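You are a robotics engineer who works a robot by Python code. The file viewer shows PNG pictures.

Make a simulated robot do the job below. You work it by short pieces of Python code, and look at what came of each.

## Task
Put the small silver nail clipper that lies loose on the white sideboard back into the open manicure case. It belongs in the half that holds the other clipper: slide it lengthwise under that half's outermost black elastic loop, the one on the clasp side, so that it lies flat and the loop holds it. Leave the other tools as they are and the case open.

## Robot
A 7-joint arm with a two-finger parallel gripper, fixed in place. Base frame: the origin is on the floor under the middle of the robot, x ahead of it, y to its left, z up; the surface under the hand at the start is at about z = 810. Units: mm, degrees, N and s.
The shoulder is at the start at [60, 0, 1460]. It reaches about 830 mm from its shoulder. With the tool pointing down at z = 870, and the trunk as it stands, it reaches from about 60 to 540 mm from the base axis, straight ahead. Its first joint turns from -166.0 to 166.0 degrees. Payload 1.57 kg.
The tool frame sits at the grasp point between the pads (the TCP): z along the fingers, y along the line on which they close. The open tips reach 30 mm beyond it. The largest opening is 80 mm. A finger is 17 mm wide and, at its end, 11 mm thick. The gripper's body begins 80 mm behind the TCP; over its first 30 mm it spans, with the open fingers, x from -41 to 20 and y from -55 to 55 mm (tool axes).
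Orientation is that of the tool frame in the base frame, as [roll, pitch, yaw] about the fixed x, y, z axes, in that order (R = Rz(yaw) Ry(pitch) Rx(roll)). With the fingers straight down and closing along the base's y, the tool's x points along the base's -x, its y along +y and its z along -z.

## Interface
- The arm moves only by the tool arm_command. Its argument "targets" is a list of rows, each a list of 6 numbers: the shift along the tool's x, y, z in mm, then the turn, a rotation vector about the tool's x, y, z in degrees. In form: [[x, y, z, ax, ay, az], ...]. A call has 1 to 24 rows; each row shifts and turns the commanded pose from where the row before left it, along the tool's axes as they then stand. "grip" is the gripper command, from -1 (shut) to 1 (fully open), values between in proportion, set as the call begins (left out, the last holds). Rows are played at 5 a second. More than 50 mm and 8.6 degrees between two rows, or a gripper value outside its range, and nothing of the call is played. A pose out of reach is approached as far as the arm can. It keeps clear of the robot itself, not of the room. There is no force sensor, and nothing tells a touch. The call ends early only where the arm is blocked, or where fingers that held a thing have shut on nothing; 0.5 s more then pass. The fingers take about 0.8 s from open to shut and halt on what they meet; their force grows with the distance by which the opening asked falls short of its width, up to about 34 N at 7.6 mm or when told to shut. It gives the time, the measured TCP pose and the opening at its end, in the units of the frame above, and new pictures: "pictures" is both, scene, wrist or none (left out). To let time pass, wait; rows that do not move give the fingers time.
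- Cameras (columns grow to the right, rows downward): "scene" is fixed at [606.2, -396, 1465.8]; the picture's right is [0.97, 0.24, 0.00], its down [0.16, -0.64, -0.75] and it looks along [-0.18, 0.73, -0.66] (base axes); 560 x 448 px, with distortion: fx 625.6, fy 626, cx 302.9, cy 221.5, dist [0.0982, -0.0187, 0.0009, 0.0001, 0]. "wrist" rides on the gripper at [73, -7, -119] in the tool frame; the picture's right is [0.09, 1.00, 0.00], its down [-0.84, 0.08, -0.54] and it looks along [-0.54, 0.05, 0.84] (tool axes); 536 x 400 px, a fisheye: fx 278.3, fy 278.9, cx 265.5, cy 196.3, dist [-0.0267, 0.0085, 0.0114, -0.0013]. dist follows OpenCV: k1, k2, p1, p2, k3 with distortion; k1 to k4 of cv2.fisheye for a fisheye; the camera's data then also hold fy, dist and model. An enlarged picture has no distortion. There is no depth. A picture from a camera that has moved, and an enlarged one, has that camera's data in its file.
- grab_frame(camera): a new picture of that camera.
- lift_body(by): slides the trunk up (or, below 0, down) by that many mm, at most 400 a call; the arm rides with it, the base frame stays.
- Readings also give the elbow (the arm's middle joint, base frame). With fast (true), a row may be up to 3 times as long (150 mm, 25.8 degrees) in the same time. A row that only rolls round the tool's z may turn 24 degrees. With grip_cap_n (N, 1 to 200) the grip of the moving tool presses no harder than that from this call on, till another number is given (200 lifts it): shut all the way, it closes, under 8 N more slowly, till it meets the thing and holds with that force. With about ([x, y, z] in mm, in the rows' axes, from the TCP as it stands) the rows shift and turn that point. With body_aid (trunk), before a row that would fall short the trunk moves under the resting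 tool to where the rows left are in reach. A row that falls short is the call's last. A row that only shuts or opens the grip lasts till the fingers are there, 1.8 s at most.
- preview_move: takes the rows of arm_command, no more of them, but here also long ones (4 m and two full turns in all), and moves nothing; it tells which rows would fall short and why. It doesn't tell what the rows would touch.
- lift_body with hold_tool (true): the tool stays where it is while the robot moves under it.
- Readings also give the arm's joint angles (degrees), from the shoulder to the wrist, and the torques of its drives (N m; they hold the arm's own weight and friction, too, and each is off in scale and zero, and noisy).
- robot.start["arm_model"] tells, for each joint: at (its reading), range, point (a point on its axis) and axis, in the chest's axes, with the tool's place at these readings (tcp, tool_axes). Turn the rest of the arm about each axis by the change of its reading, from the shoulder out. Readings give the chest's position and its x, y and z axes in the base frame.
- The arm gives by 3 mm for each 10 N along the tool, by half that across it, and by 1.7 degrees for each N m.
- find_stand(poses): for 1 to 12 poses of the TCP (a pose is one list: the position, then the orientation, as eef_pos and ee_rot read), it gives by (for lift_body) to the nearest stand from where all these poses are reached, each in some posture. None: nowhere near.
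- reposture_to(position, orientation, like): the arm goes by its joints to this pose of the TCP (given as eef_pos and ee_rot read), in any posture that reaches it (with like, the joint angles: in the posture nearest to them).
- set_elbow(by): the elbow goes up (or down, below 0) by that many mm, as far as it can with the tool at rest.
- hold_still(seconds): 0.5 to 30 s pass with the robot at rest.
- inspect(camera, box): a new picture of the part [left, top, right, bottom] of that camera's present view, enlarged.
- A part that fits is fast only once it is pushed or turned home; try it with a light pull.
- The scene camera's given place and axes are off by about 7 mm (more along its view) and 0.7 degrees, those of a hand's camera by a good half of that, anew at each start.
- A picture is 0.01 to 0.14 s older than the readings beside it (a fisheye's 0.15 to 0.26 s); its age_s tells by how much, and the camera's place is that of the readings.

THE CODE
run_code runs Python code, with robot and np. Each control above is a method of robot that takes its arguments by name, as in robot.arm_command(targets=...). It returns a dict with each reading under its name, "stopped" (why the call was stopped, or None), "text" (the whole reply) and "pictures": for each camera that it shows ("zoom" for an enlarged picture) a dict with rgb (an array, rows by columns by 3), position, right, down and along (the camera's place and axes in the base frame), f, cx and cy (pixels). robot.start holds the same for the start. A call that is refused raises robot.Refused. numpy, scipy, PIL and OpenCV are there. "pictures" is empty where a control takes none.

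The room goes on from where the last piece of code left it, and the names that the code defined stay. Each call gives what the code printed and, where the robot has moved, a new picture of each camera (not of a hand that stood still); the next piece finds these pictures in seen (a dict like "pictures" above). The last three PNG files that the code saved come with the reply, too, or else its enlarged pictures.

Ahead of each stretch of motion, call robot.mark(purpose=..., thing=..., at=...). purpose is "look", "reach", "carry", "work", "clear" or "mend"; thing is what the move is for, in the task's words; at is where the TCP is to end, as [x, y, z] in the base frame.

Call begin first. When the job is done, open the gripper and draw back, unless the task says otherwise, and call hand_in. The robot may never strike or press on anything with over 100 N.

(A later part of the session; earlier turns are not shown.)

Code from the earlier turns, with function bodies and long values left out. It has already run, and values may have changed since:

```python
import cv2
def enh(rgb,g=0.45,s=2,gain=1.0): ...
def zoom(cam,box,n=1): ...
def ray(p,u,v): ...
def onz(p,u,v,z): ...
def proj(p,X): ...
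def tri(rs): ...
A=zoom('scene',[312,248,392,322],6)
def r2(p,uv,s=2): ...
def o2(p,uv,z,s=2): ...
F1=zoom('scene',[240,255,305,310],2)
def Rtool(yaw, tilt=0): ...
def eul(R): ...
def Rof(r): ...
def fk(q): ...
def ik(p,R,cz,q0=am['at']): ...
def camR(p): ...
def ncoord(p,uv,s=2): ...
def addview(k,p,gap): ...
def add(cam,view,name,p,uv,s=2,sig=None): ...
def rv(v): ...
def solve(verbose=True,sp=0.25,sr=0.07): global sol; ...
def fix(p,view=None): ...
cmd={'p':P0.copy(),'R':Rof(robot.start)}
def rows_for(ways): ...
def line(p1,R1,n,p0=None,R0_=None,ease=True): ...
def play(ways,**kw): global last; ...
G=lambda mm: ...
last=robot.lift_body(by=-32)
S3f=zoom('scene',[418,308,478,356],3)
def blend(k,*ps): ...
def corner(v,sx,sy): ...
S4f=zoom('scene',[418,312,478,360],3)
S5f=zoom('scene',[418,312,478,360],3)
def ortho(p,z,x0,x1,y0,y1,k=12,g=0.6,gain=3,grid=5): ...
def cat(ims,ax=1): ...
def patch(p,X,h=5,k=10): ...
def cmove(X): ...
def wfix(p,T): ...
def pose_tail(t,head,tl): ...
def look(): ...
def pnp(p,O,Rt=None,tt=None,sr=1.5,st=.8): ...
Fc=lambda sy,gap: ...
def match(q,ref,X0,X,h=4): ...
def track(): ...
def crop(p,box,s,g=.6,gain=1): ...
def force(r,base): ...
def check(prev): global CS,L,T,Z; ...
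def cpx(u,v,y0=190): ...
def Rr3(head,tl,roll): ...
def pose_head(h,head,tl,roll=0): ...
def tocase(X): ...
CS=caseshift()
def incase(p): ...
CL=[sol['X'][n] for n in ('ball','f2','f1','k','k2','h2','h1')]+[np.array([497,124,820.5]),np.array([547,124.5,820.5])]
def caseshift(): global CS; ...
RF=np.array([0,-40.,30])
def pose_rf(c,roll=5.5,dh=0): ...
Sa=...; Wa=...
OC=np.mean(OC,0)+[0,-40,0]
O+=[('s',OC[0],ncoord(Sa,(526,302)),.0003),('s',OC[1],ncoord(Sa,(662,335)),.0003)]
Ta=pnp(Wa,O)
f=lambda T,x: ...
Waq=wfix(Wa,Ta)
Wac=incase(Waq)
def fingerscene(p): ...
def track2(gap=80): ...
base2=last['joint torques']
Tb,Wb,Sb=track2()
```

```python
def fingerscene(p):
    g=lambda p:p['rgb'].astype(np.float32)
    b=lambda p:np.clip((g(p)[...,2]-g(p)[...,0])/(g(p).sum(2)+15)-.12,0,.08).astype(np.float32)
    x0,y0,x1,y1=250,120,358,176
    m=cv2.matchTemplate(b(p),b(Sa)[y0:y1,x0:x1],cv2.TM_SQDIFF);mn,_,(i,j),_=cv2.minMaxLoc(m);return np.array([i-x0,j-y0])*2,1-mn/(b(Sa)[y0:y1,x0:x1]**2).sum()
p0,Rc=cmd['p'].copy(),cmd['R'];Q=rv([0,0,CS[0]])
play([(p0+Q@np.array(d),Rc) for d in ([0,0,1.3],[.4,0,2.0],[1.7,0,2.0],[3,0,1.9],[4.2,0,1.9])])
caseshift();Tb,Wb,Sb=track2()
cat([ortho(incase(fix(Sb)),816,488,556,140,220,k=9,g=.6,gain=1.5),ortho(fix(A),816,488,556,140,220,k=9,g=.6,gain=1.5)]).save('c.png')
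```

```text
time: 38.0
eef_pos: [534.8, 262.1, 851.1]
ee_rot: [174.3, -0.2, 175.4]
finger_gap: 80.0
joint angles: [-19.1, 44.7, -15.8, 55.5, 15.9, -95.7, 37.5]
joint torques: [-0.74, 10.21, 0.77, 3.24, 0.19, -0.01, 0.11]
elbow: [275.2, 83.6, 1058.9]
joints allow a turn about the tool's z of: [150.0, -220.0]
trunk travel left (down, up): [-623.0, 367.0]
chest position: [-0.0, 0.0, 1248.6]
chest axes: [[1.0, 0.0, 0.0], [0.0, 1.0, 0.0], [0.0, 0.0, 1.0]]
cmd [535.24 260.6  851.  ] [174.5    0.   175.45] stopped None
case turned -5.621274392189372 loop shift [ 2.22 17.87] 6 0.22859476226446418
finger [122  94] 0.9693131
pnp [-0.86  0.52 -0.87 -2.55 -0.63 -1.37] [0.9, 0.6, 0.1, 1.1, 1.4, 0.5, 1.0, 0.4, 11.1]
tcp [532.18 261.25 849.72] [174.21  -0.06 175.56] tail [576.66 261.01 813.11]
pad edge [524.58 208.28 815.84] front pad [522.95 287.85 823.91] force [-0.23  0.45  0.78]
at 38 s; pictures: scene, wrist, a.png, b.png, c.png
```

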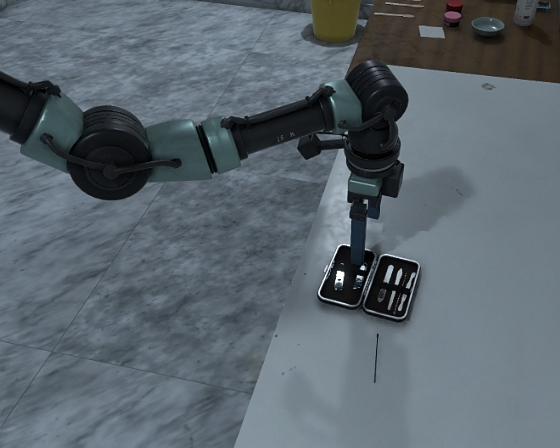

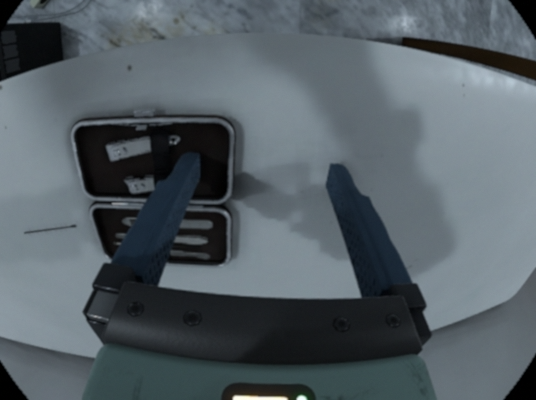

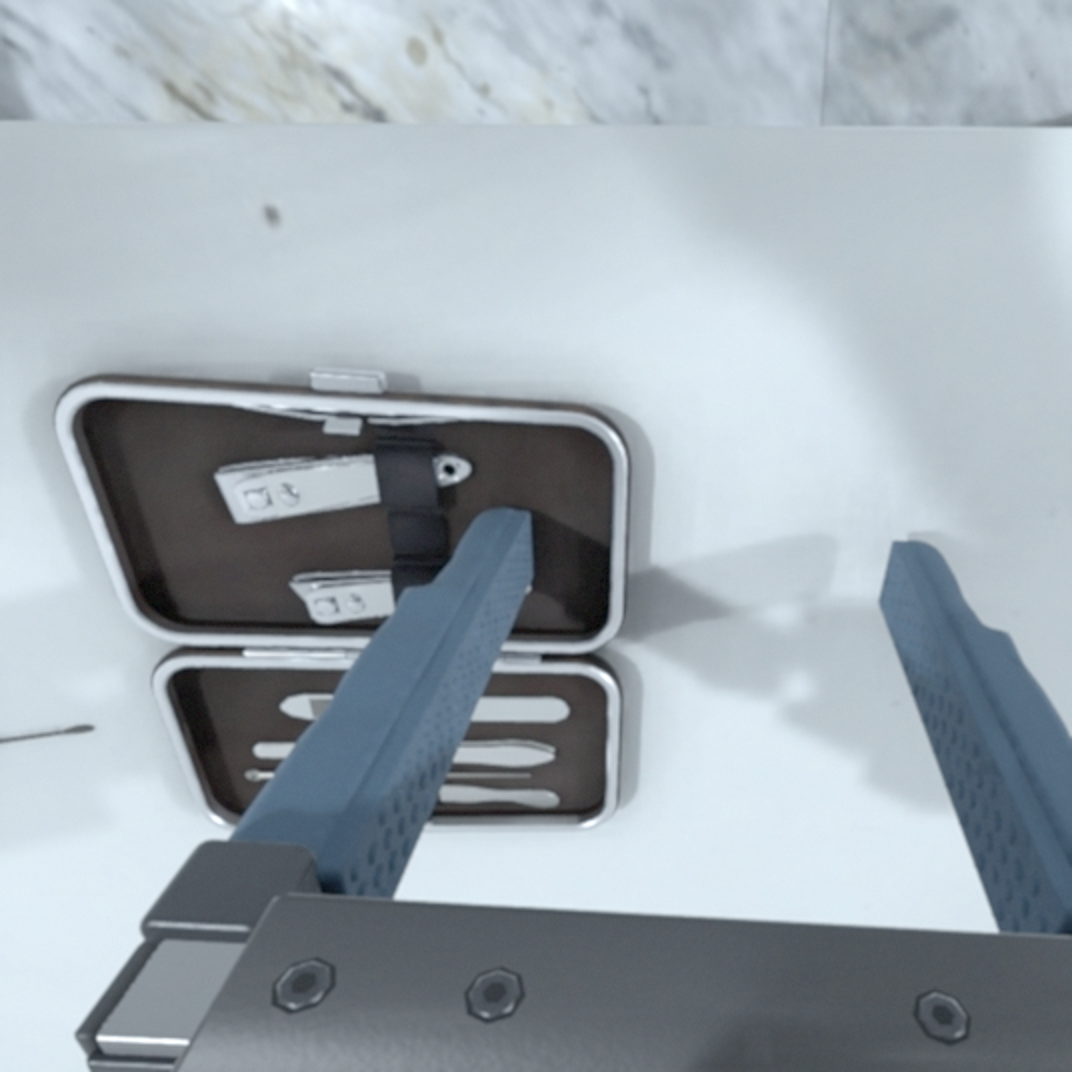

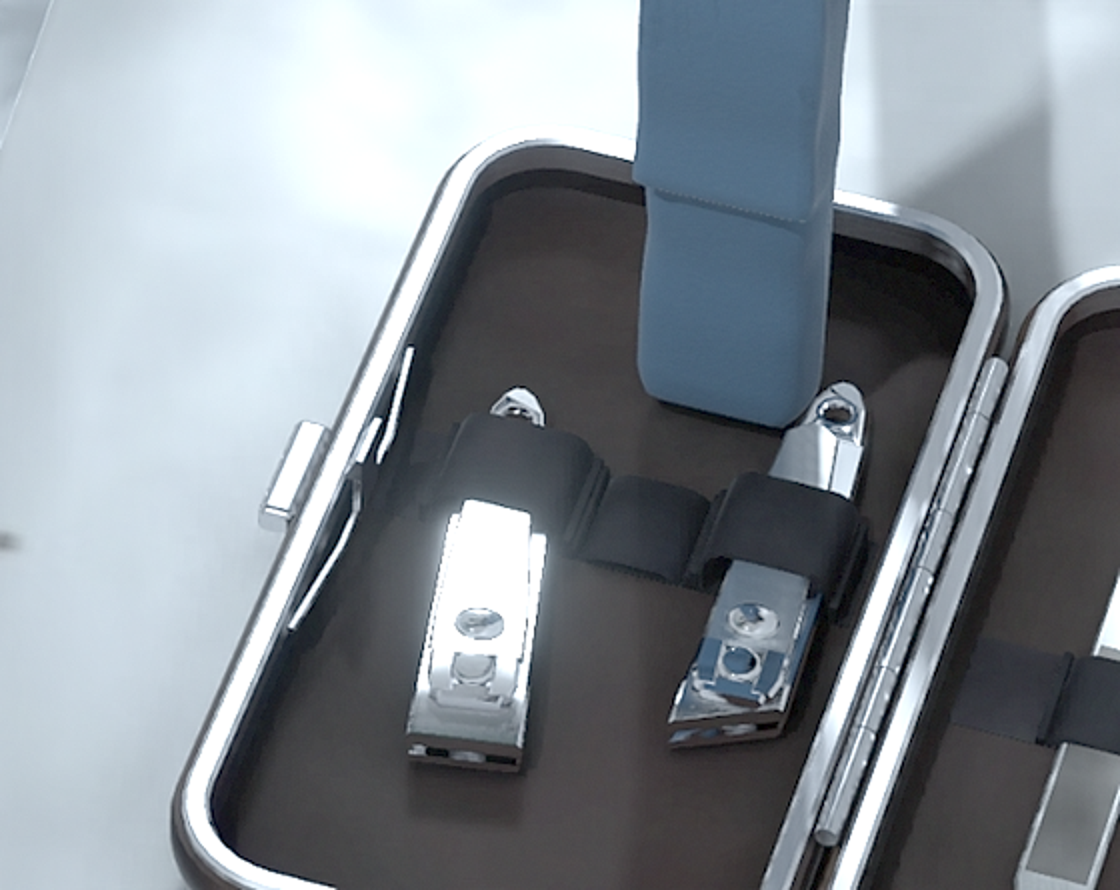

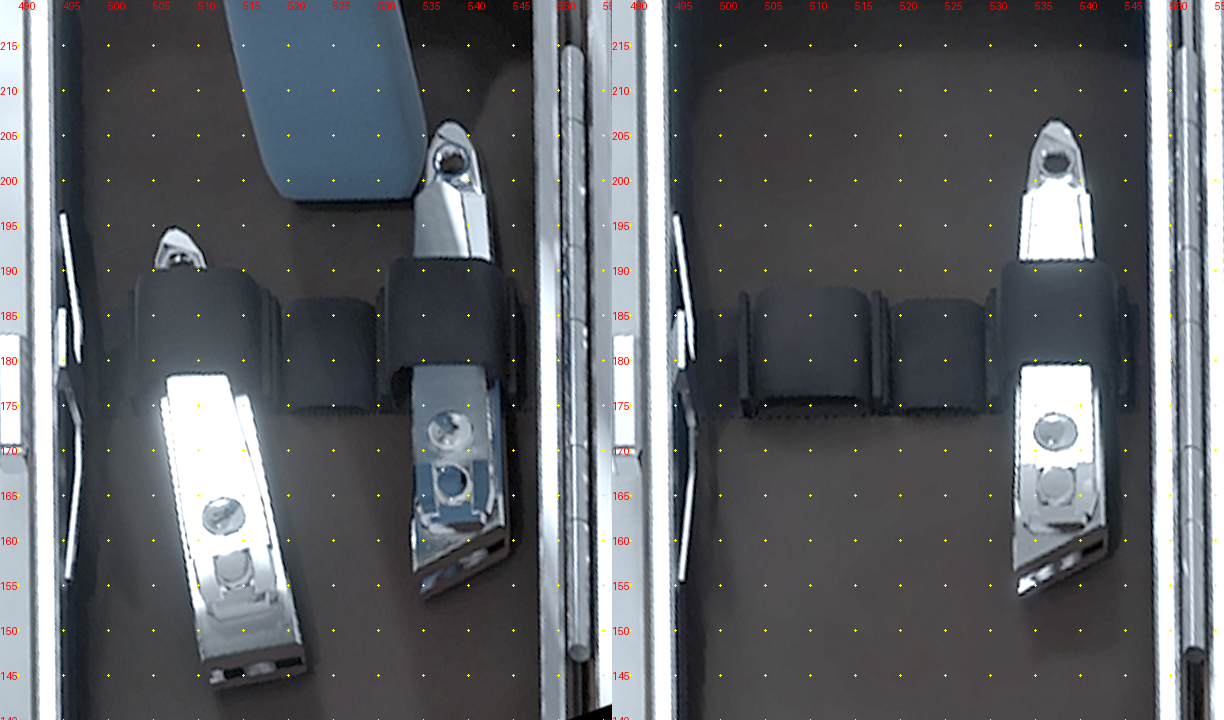

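```python
print(tocase(cmd['p']+cmd['R']@RF))
ways=[pose_rf(c) for c in ([525.5,207.3,821],[524,204,827],[522.5,192,830],[521,174,830.5],[519.5,156,830.5],[518.3,143,829.5],[517.7,139,826],[517.5,138.7,821.5],[517.5,139.3,818.5],[517.5,140.3,817])]
pv=robot.preview_move(targets=rows_for(ways))['text'];print(pv)
robot.mark(purpose='reach',thing='small silver nail clipper',at=[float(x) for x in ways[-1][0]])
play(ways)
def track2(gap=80):
    p=zoom('wrist',[130,60,380,275],2);s=zoom('scene',[305,245,385,309],3);q=fix(p);O=[];M=np.stack([q['right'],q['down'],q['along']])
    for n in ('ear','spot'):
        X=sol['X'][n];(o,d),sc,Y=match(q,Waq,X,X)
        if sc>.8: O.append(('w',X,M@d,.0007))
    for X in ([497,123.5,820.5],[496,222,820.5],[546.5,222,820.5],[490,167,819],[490,180,819],sol['X']['f1'],sol['X']['k']):
        X=np.array(X,float);_,sc,Y=match(incase(q),Wac,X,X,5);d=cmove(Y)-q['position']
        if sc>.85: O.append(('w',cmove(X),M@d/np.linalg.norm(d),.001))
    dd,sc=fingerscene(s);print('finger',dd,sc)
    if sc>.8: O+=[('s',(OC[0]+OC[1])/2+[0,(80-gap)/2,0],ncoord(s,np.array([594,318.5])+dd),.0004)]
    T=pnp(p,O);print('pad edge',f(T,RF+[0,(80-gap)/2,0]),'front pad',f(T,np.array([0,gap/2,30])))
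    enh(p['rgb'],.6,2,1.6).save('a.png');enh(s['rgb'],.6,2,1.6).save('b.png');return T,p,s
CL=CL[:7]
caseshift();Tb,Wb,Sb=track2()
```

```text
[527.66 207.76 817.3 ]
every row is in reach
time: 40.3
eef_pos: [517.4, 194.9, 849.8]
ee_rot: [174.2, -0.2, 174.9]
finger_gap: 80.0
joint angles: [-11.1, 34.4, -15.4, 72.9, 14.1, -103.3, 32.9]
joint torques: [-0.25, 8.84, 0.61, 3.13, 0.12, 0.02, 0.17]
elbow: [248.1, 45.5, 1016.1]
joints allow a turn about the tool's z of: [150.0, -230.0]
trunk travel left (down, up): [-623.0, 367.0]
chest position: [-0.0, 0.0, 1248.5]
chest axes: [[1.0, 0.0, 0.0], [0.0, 1.0, 0.0], [0.0, 0.0, 1.0]]
cmd [518.76 194.44 850.7 ] [174.5    0.   175.08] stopped None
case turned -5.658264365454268 loop shift [ 2.22 17.97] 7 0.10402148620991625
finger [-192  420] 0.94066024
pnp [-0.19 -0.13  0.16 -0.13 -0.65  0.5 ] [1.3, 1.5, 1.8, 1.1, 3.3, 0.8, 1.8]
tcp [516.97 194.68 850.31] [174.26  -0.   175.05] tail [561.47 194.01 813.74]
pad edge [515.7  140.4  816.46] front pad [514.72 219.99 824.46]
at 40 s; pictures: scene, wrist, a.png, b.png
```

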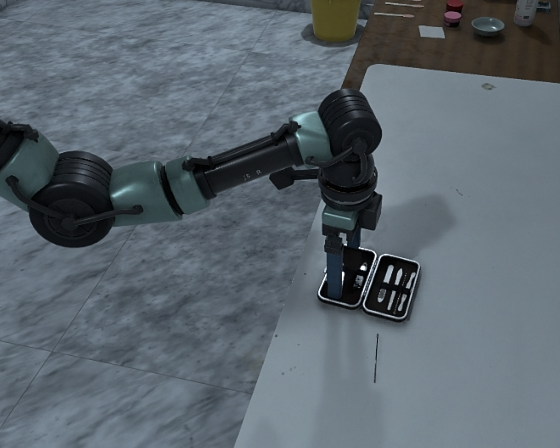

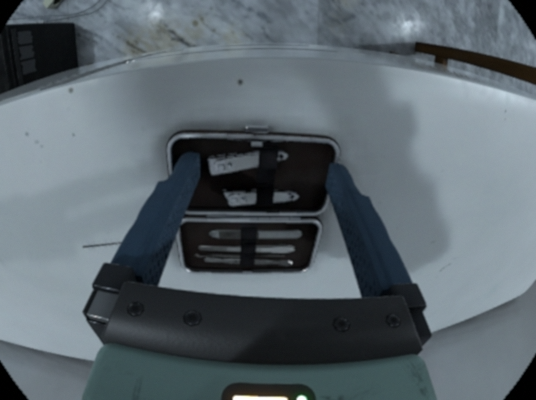

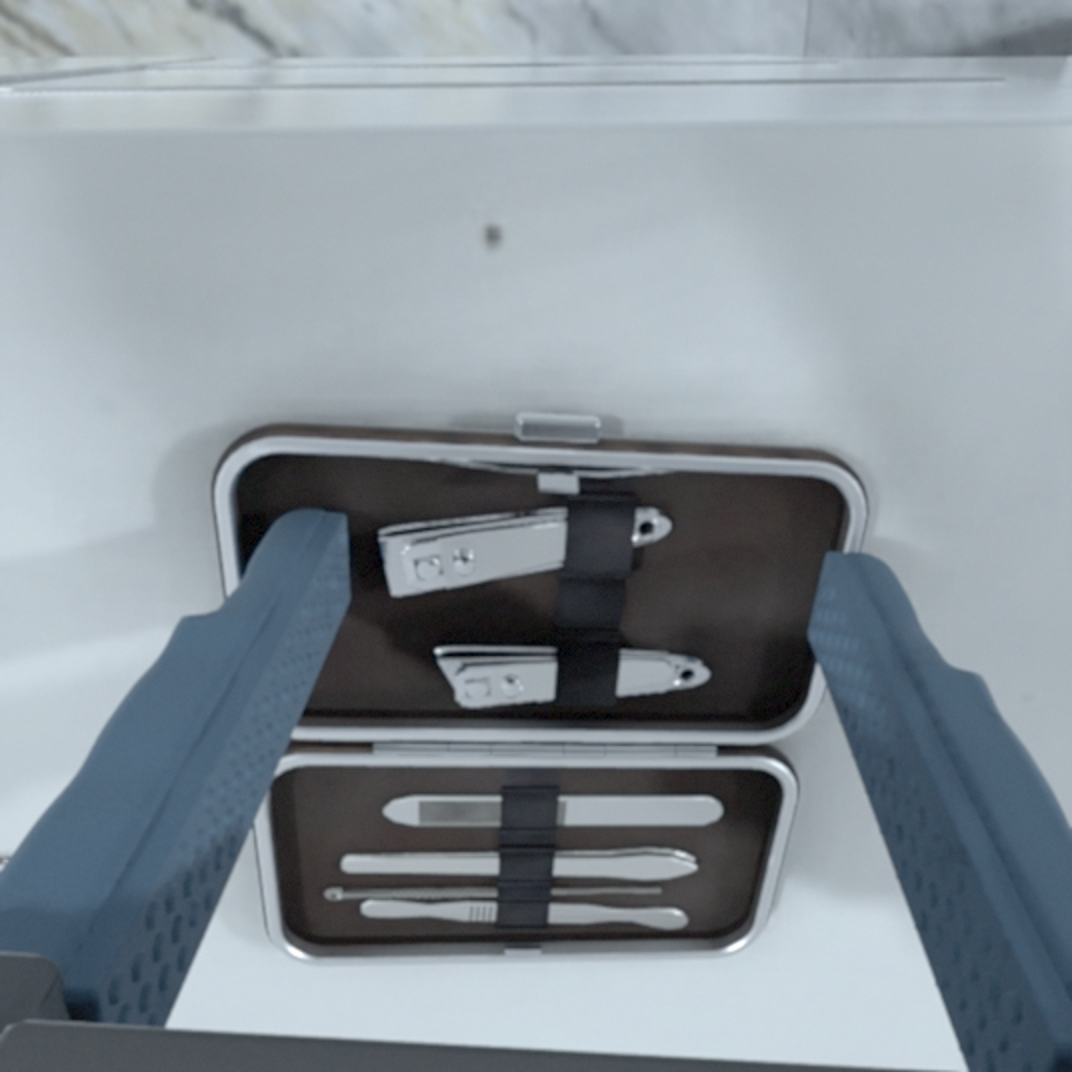

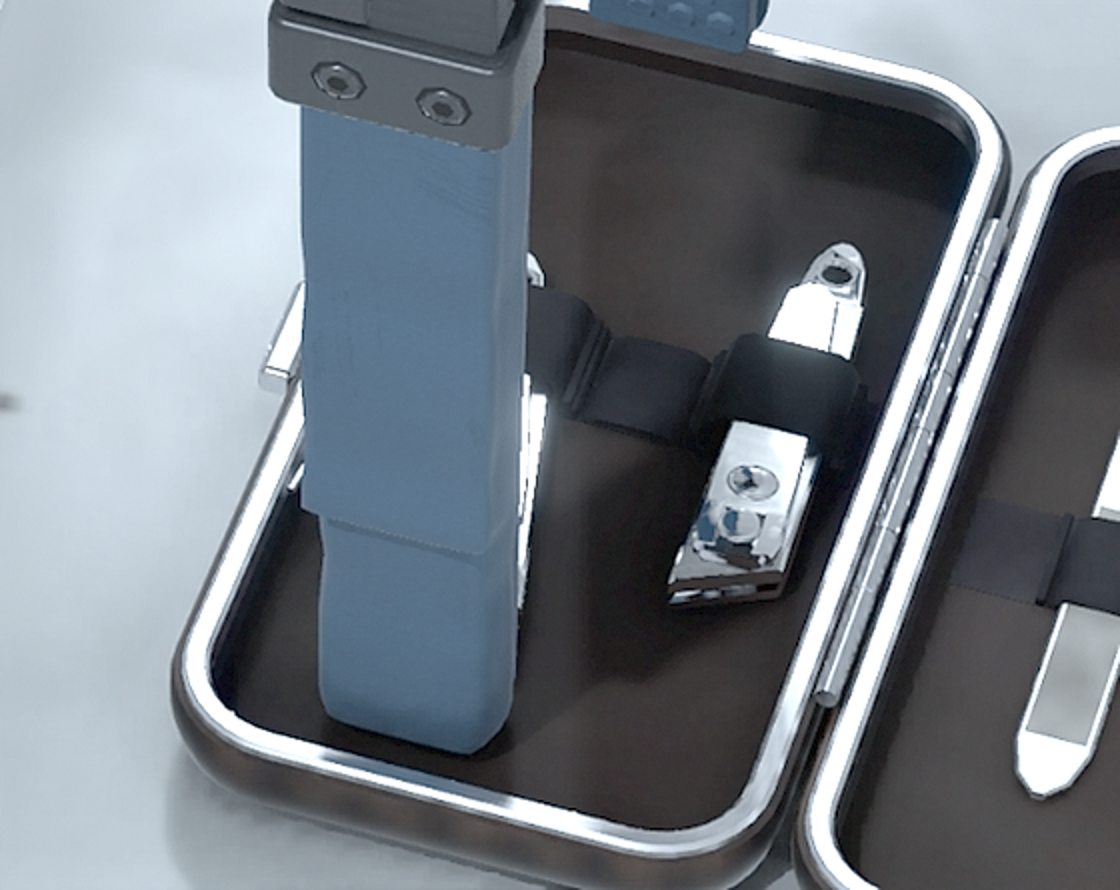

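```python
ways=[pose_rf(c,5.2) for c in ([517.5,142.3,816.4],[517.4,144.5,816.2],[516.2,146,816.2],[514.9,147.5,816.2],[513.7,149.2,816.2],[512.6,151,816.2])]
robot.mark(purpose='work',thing='small silver nail clipper under the outermost elastic loop',at=[float(x) for x in pose_rf([511,156.5,816],5.2)[0]])
play(ways)
caseshift();Tb,Wb,Sb=track2()
Wz=zoom('wrist',[160,105,340,235],3);ortho(incase(wfix(Wz,Tb)),816,488,556,120,235,k=9,g=.6,gain=1.8).save('c.png')
```

```text
time: 41.8
eef_pos: [512.7, 206.0, 848.2]
ee_rot: [174.8, -0.1, 174.8]
finger_gap: 80.0
joint angles: [-12.6, 34.7, -15.8, 72.3, 13.8, -103.0, 34.5]
joint torques: [-0.64, 9.44, 0.7, 3.16, 0.23, 0.02, 0.17]
elbow: [249.1, 50.6, 1016.5]
joints allow a turn about the tool's z of: [150.0, -230.0]
trunk travel left (down, up): [-623.0, 367.0]
chest position: [-0.0, 0.0, 1248.5]
chest axes: [[1.0, 0.0, 0.0], [0.0, 1.0, 0.0], [0.0, 0.0, 1.0]]
cmd [514.96 205.85 849.7 ] [174.8    0.   175.04] stopped None
case turned -5.981222795722738 loop shift [ 2.32 18.65] 7 0.19696260398932708
finger [-204  328] 0.9711138
pnp [ 0.24  0.25  0.37  0.18 -1.05  0.3 ] [3.2, 2.1, 1.5, 1.4, 2.9, 0.6, 1.9]
tcp [513.32 205.93 848.71] [174.79   0.1  175.01] tail [557.86 204.88 812.19]
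pad edge [511.14 150.25 815.2 ] front pad [509.75 229.9  822.47]
at 42 s; pictures: scene, wrist, a.png, b.png, c.png
```

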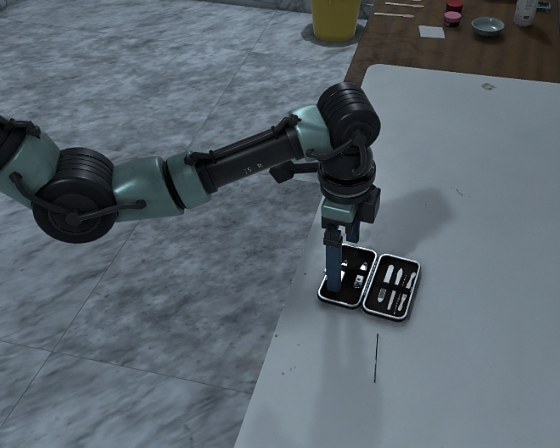

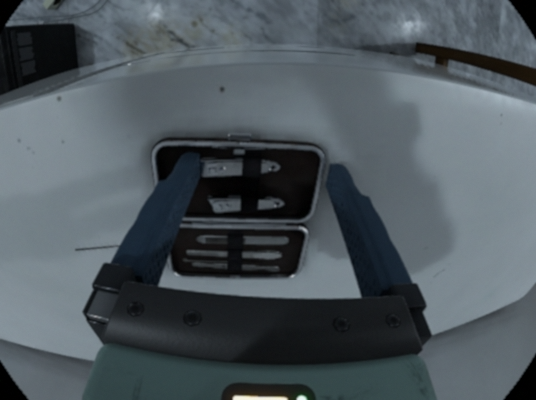

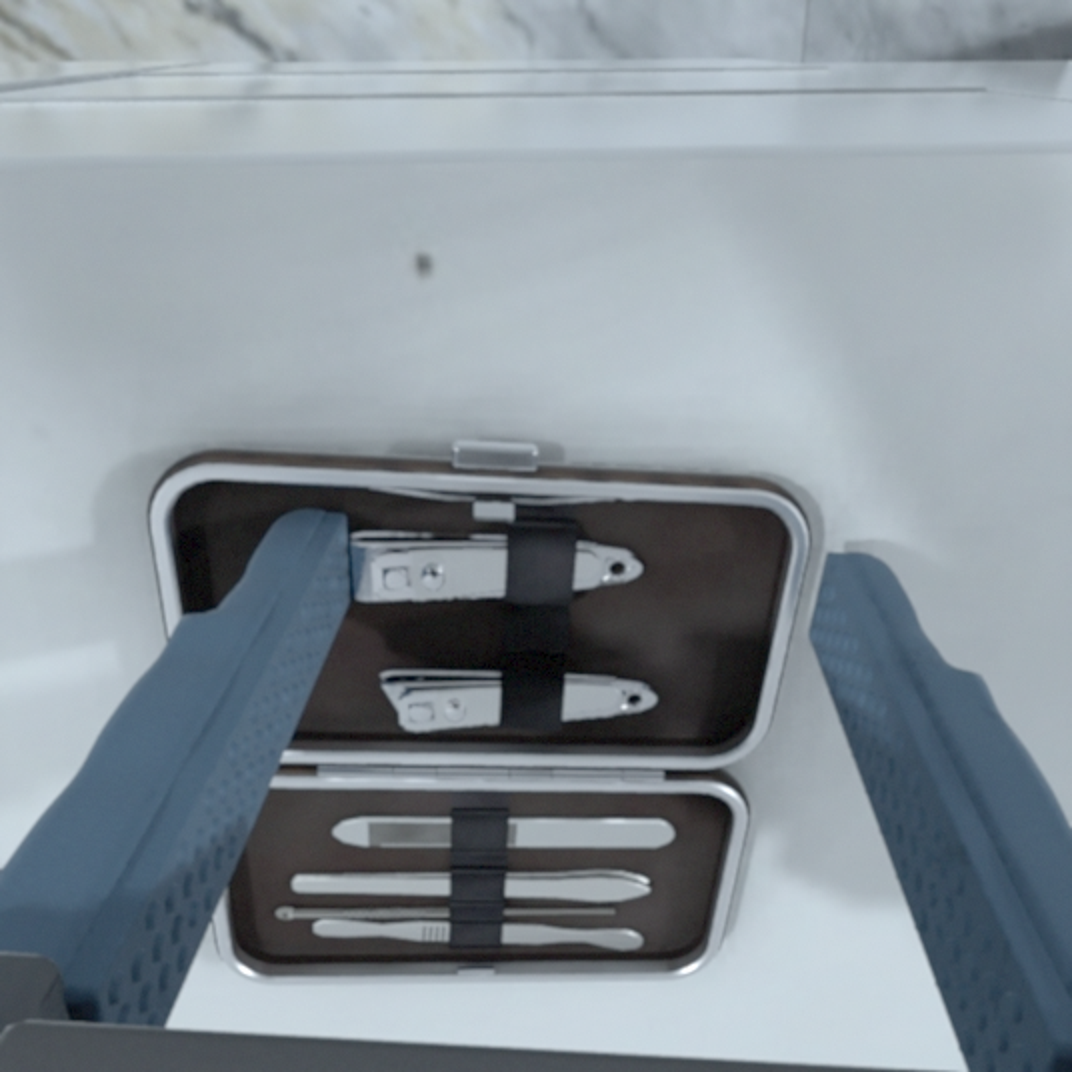

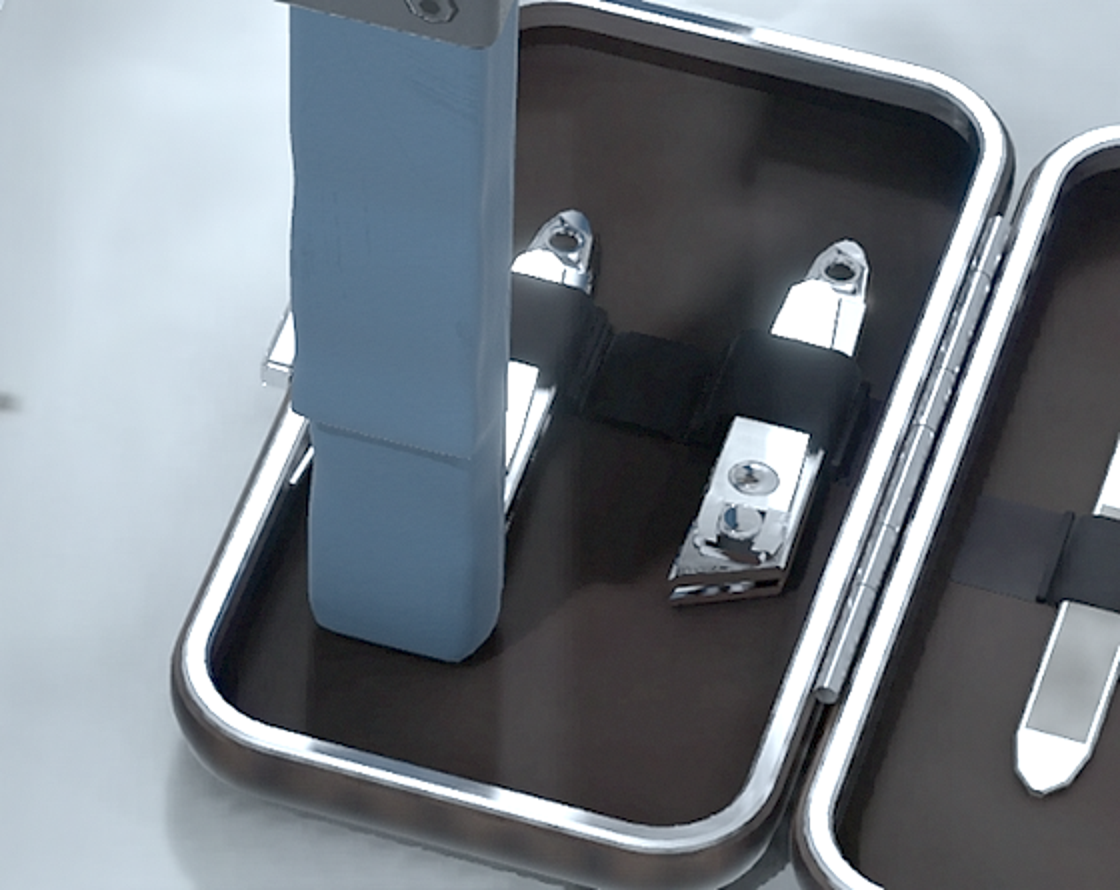

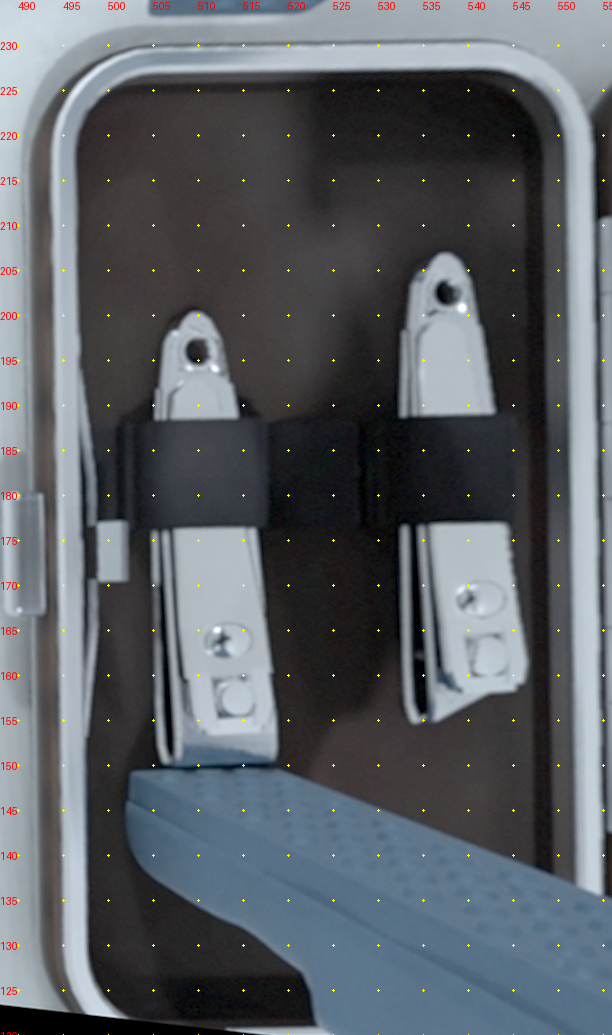

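```python
c0=tocase(cmd['p']+cmd['R']@RF);print(c0)
ways=[pose_rf(c0+np.array([-1.6,6.8,0.1])*s,5.2) for s in (.25,.5,.75,1)]
play(ways)
caseshift();Tb,Wb,Sb=track2()
Wz=zoom('wrist',[150,105,330,235],3);ortho(incase(wfix(Wz,Tb)),816,488,556,120,235,k=9,g=.6,gain=1.8).save('c.png')
```

```text
[512.74 150.33 816.2 ]
time: 42.9
eef_pos: [511.9, 214.5, 848.8]
ee_rot: [174.9, -0.2, 174.9]
finger_gap: 80.0
joint angles: [-13.5, 35.3, -15.9, 71.3, 13.8, -102.5, 35.3]
joint torques: [-0.54, 9.28, 0.32, 3.06, 0.29, 0.06, 0.17]
elbow: [249.4, 52.8, 1021.9]
joints allow a turn about the tool's z of: [150.0, -230.0]
trunk travel left (down, up): [-623.0, 367.0]
chest position: [-0.0, 0.0, 1248.5]
chest axes: [[1.0, 0.0, 0.0], [0.0, 1.0, 0.0], [0.0, 0.0, 1.0]]
cmd [514.28 212.76 849.8 ] [174.8    0.   174.72] stopped None
case turned -7.2032945866553995 loop shift [ 2.73 21.26] 7 0.13054758862958238
finger [-188  274] 0.9738999
pnp [-0.25 -0.28  4.05 -0.39 -1.48 -0.06] [10.1, 1.3, 2.3, 0.4, 3.3, 3.6, 1.5, 0.9]
tcp [512.63 213.69 848.8 ] [174.63   0.1  174.89] tail [557.18 212.66 812.29]
pad edge [510.   155.35 815.2 ] front pad [507.08 234.94 822.68]
at 43 s; pictures: scene, wrist, a.png, b.png, c.png
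```

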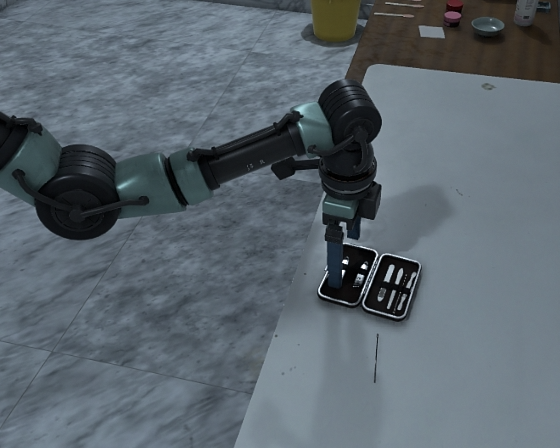

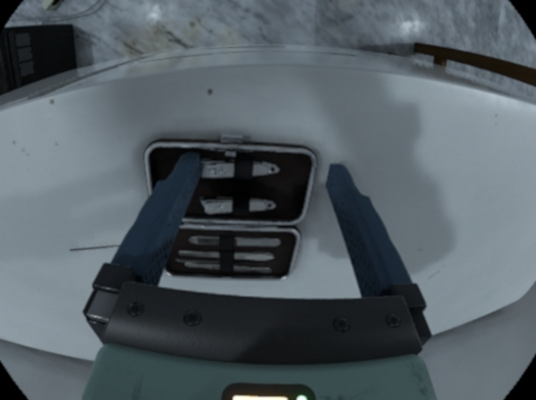

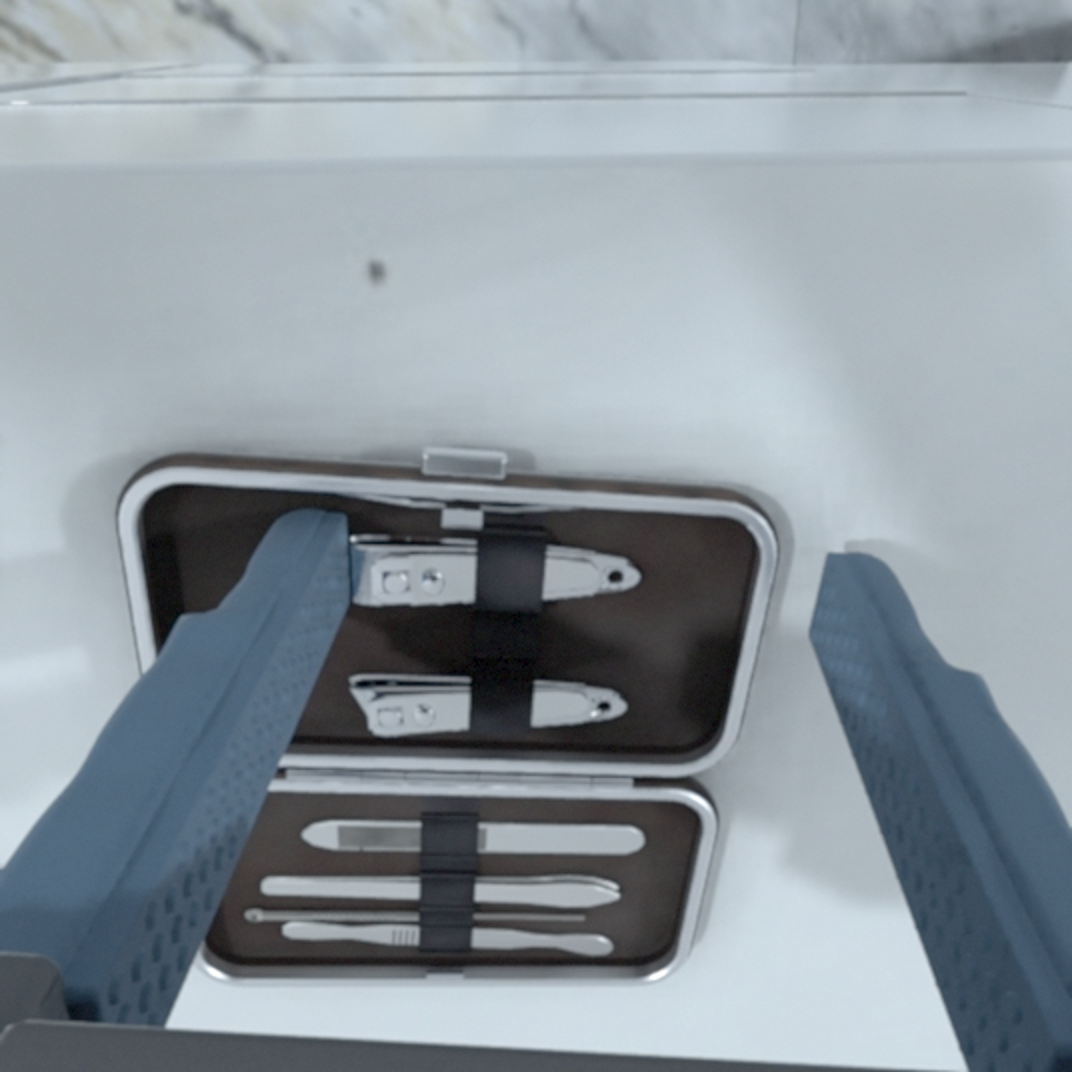

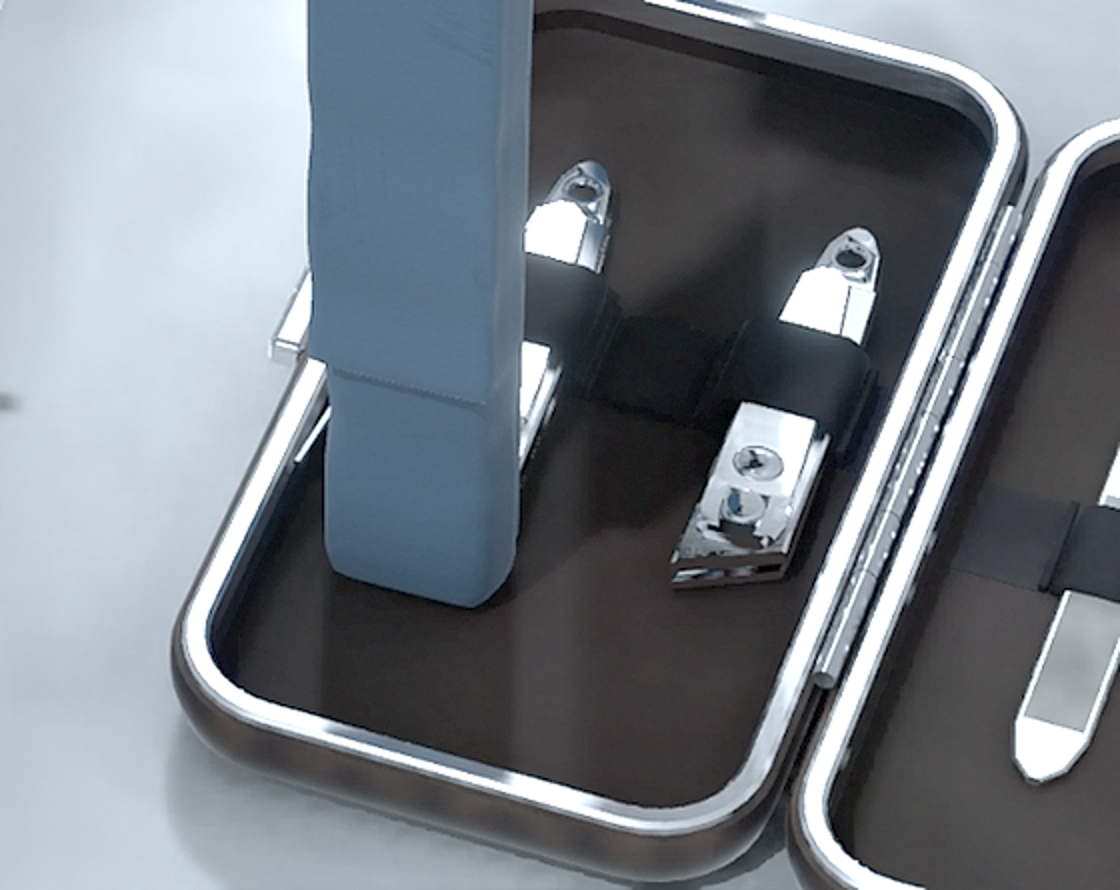

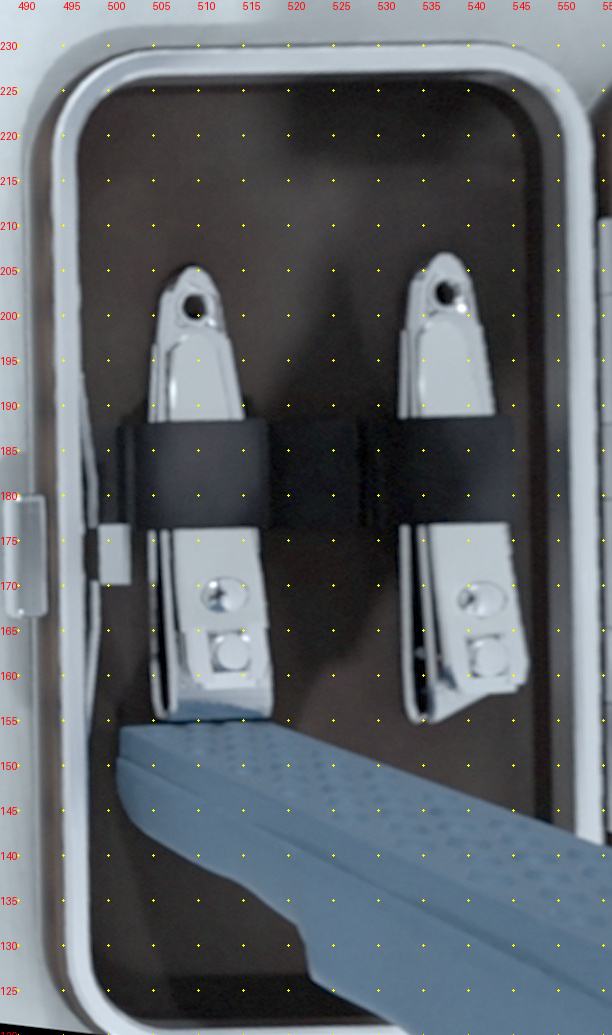

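```python
p0,Rc=cmd['p'].copy(),cmd['R'];Q=rv([0,0,CS[0]])
ways=[(p0+Q@np.array(d),Rc) for d in ([0,-2.5,.6],[.5,-4.5,4],[1.5,-5.5,14],[4,-6,32],[8,-6,52],[11,-6,68],[12,-6,75])]
pv=robot.preview_move(targets=rows_for(ways))['text'];print(pv)
robot.mark(purpose='clear',thing='small silver nail clipper',at=[float(x) for x in ways[-1][0]])
play(ways)
caseshift()
Sf=zoom('scene',[305,232,435,336],3);enh(Sf['rgb'],.6,2,1.4).save('a.png')
Wf=zoom('wrist',[155,85,325,220],3);enh(Wf['rgb'],.6,2,1.8).save('b.png')
print('case centre moved',cmove([552.5,174,815])-[552.5,174,815])
```

```text
every row is in reach
time: 44.6
eef_pos: [526.3, 206.8, 922.2]
ee_rot: [174.9, 0.0, 175.0]
finger_gap: 80.0
joint angles: [-12.9, 41.2, -14.4, 75.7, 15.2, -112.6, 35.4]
joint torques: [-0.76, 9.35, 0.65, 2.7, 0.16, -0.1, 0.22]
elbow: [271.6, 53.0, 1044.6]
joints allow a turn about the tool's z of: [170.0, -230.0]
trunk travel left (down, up): [-623.0, 367.0]
chest position: [-0.0, 0.0, 1248.6]
chest axes: [[1.0, 0.0, 0.0], [0.0, 1.0, 0.0], [0.0, 0.0, 1.0]]
cmd [525.44 205.3  924.8 ] [174.8    0.   174.72] stopped None
case turned -7.211290785888498 loop shift [ 2.75 21.29] 7 0.11161201936215548
case centre moved [ 1.41 16.02  0.  ]
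at 45 s; pictures: scene, wrist, a.png, b.png
```

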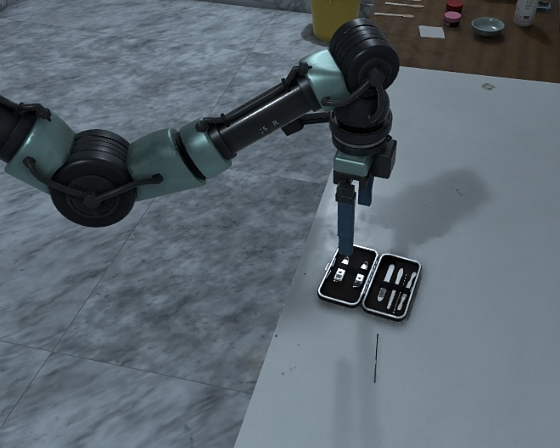

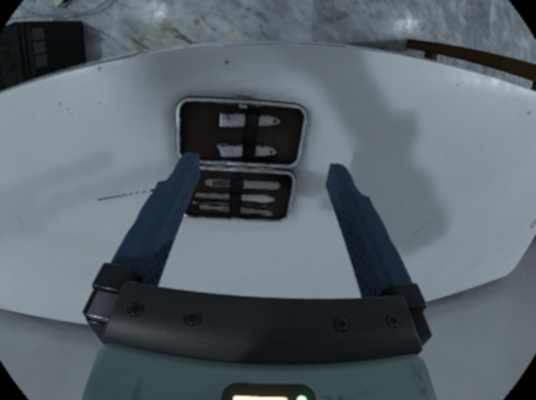

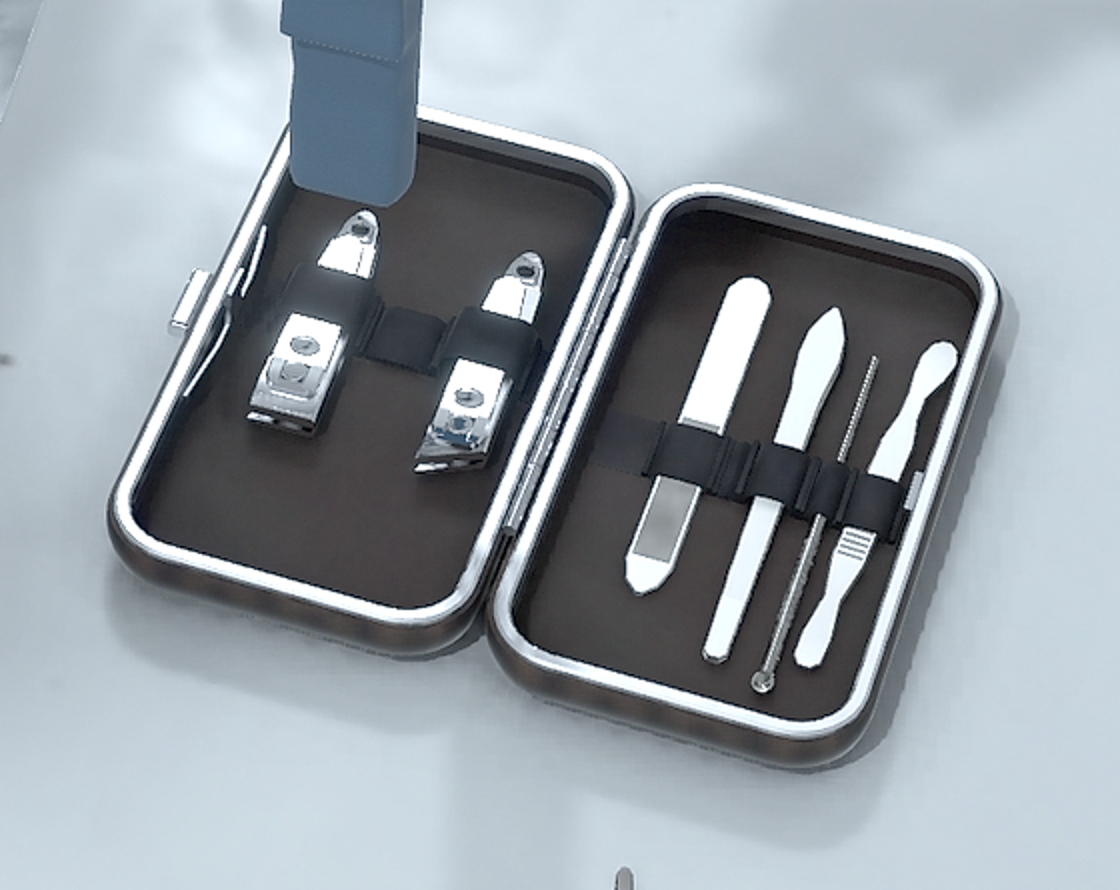

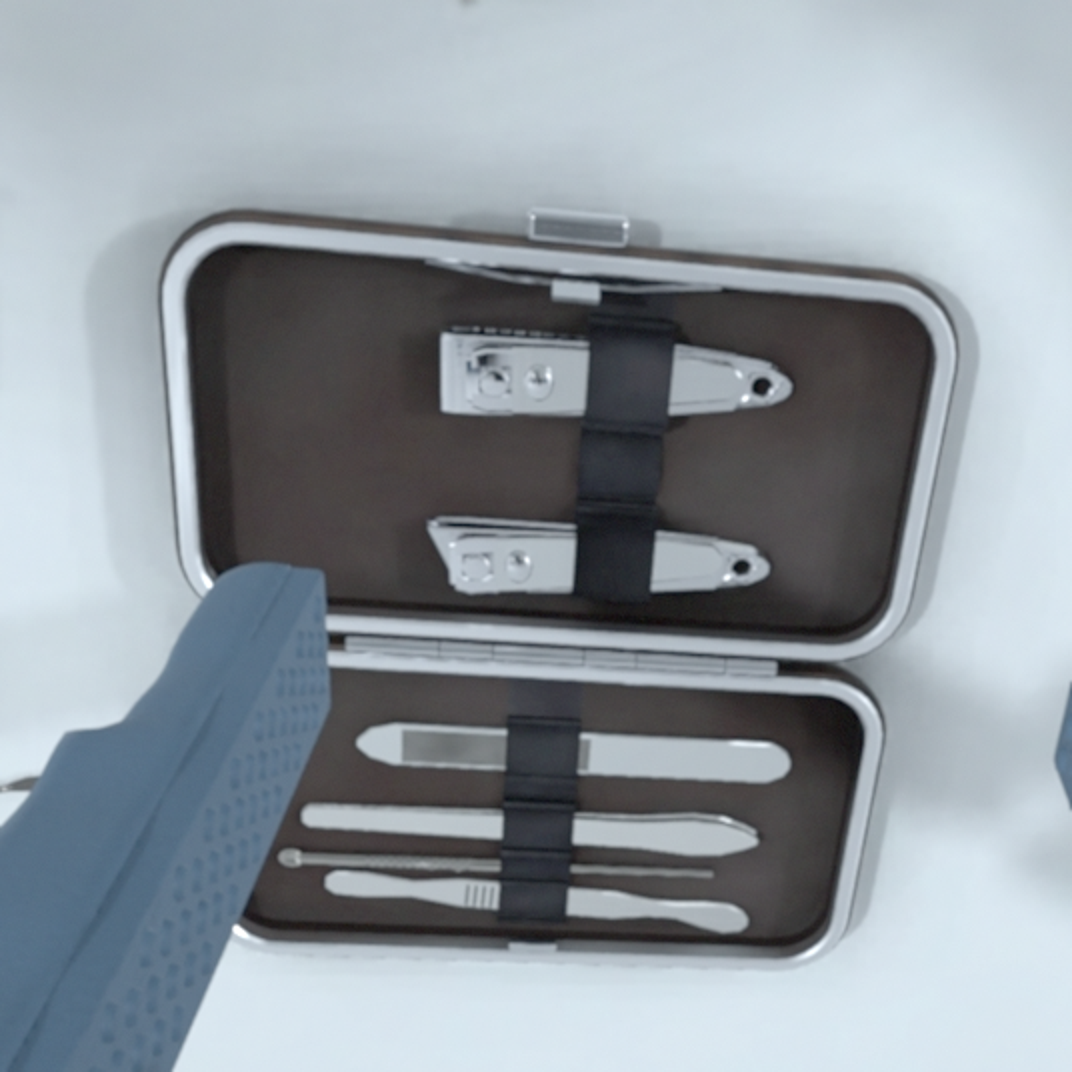

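Request:
hand_in()

```text
Handed in.
```

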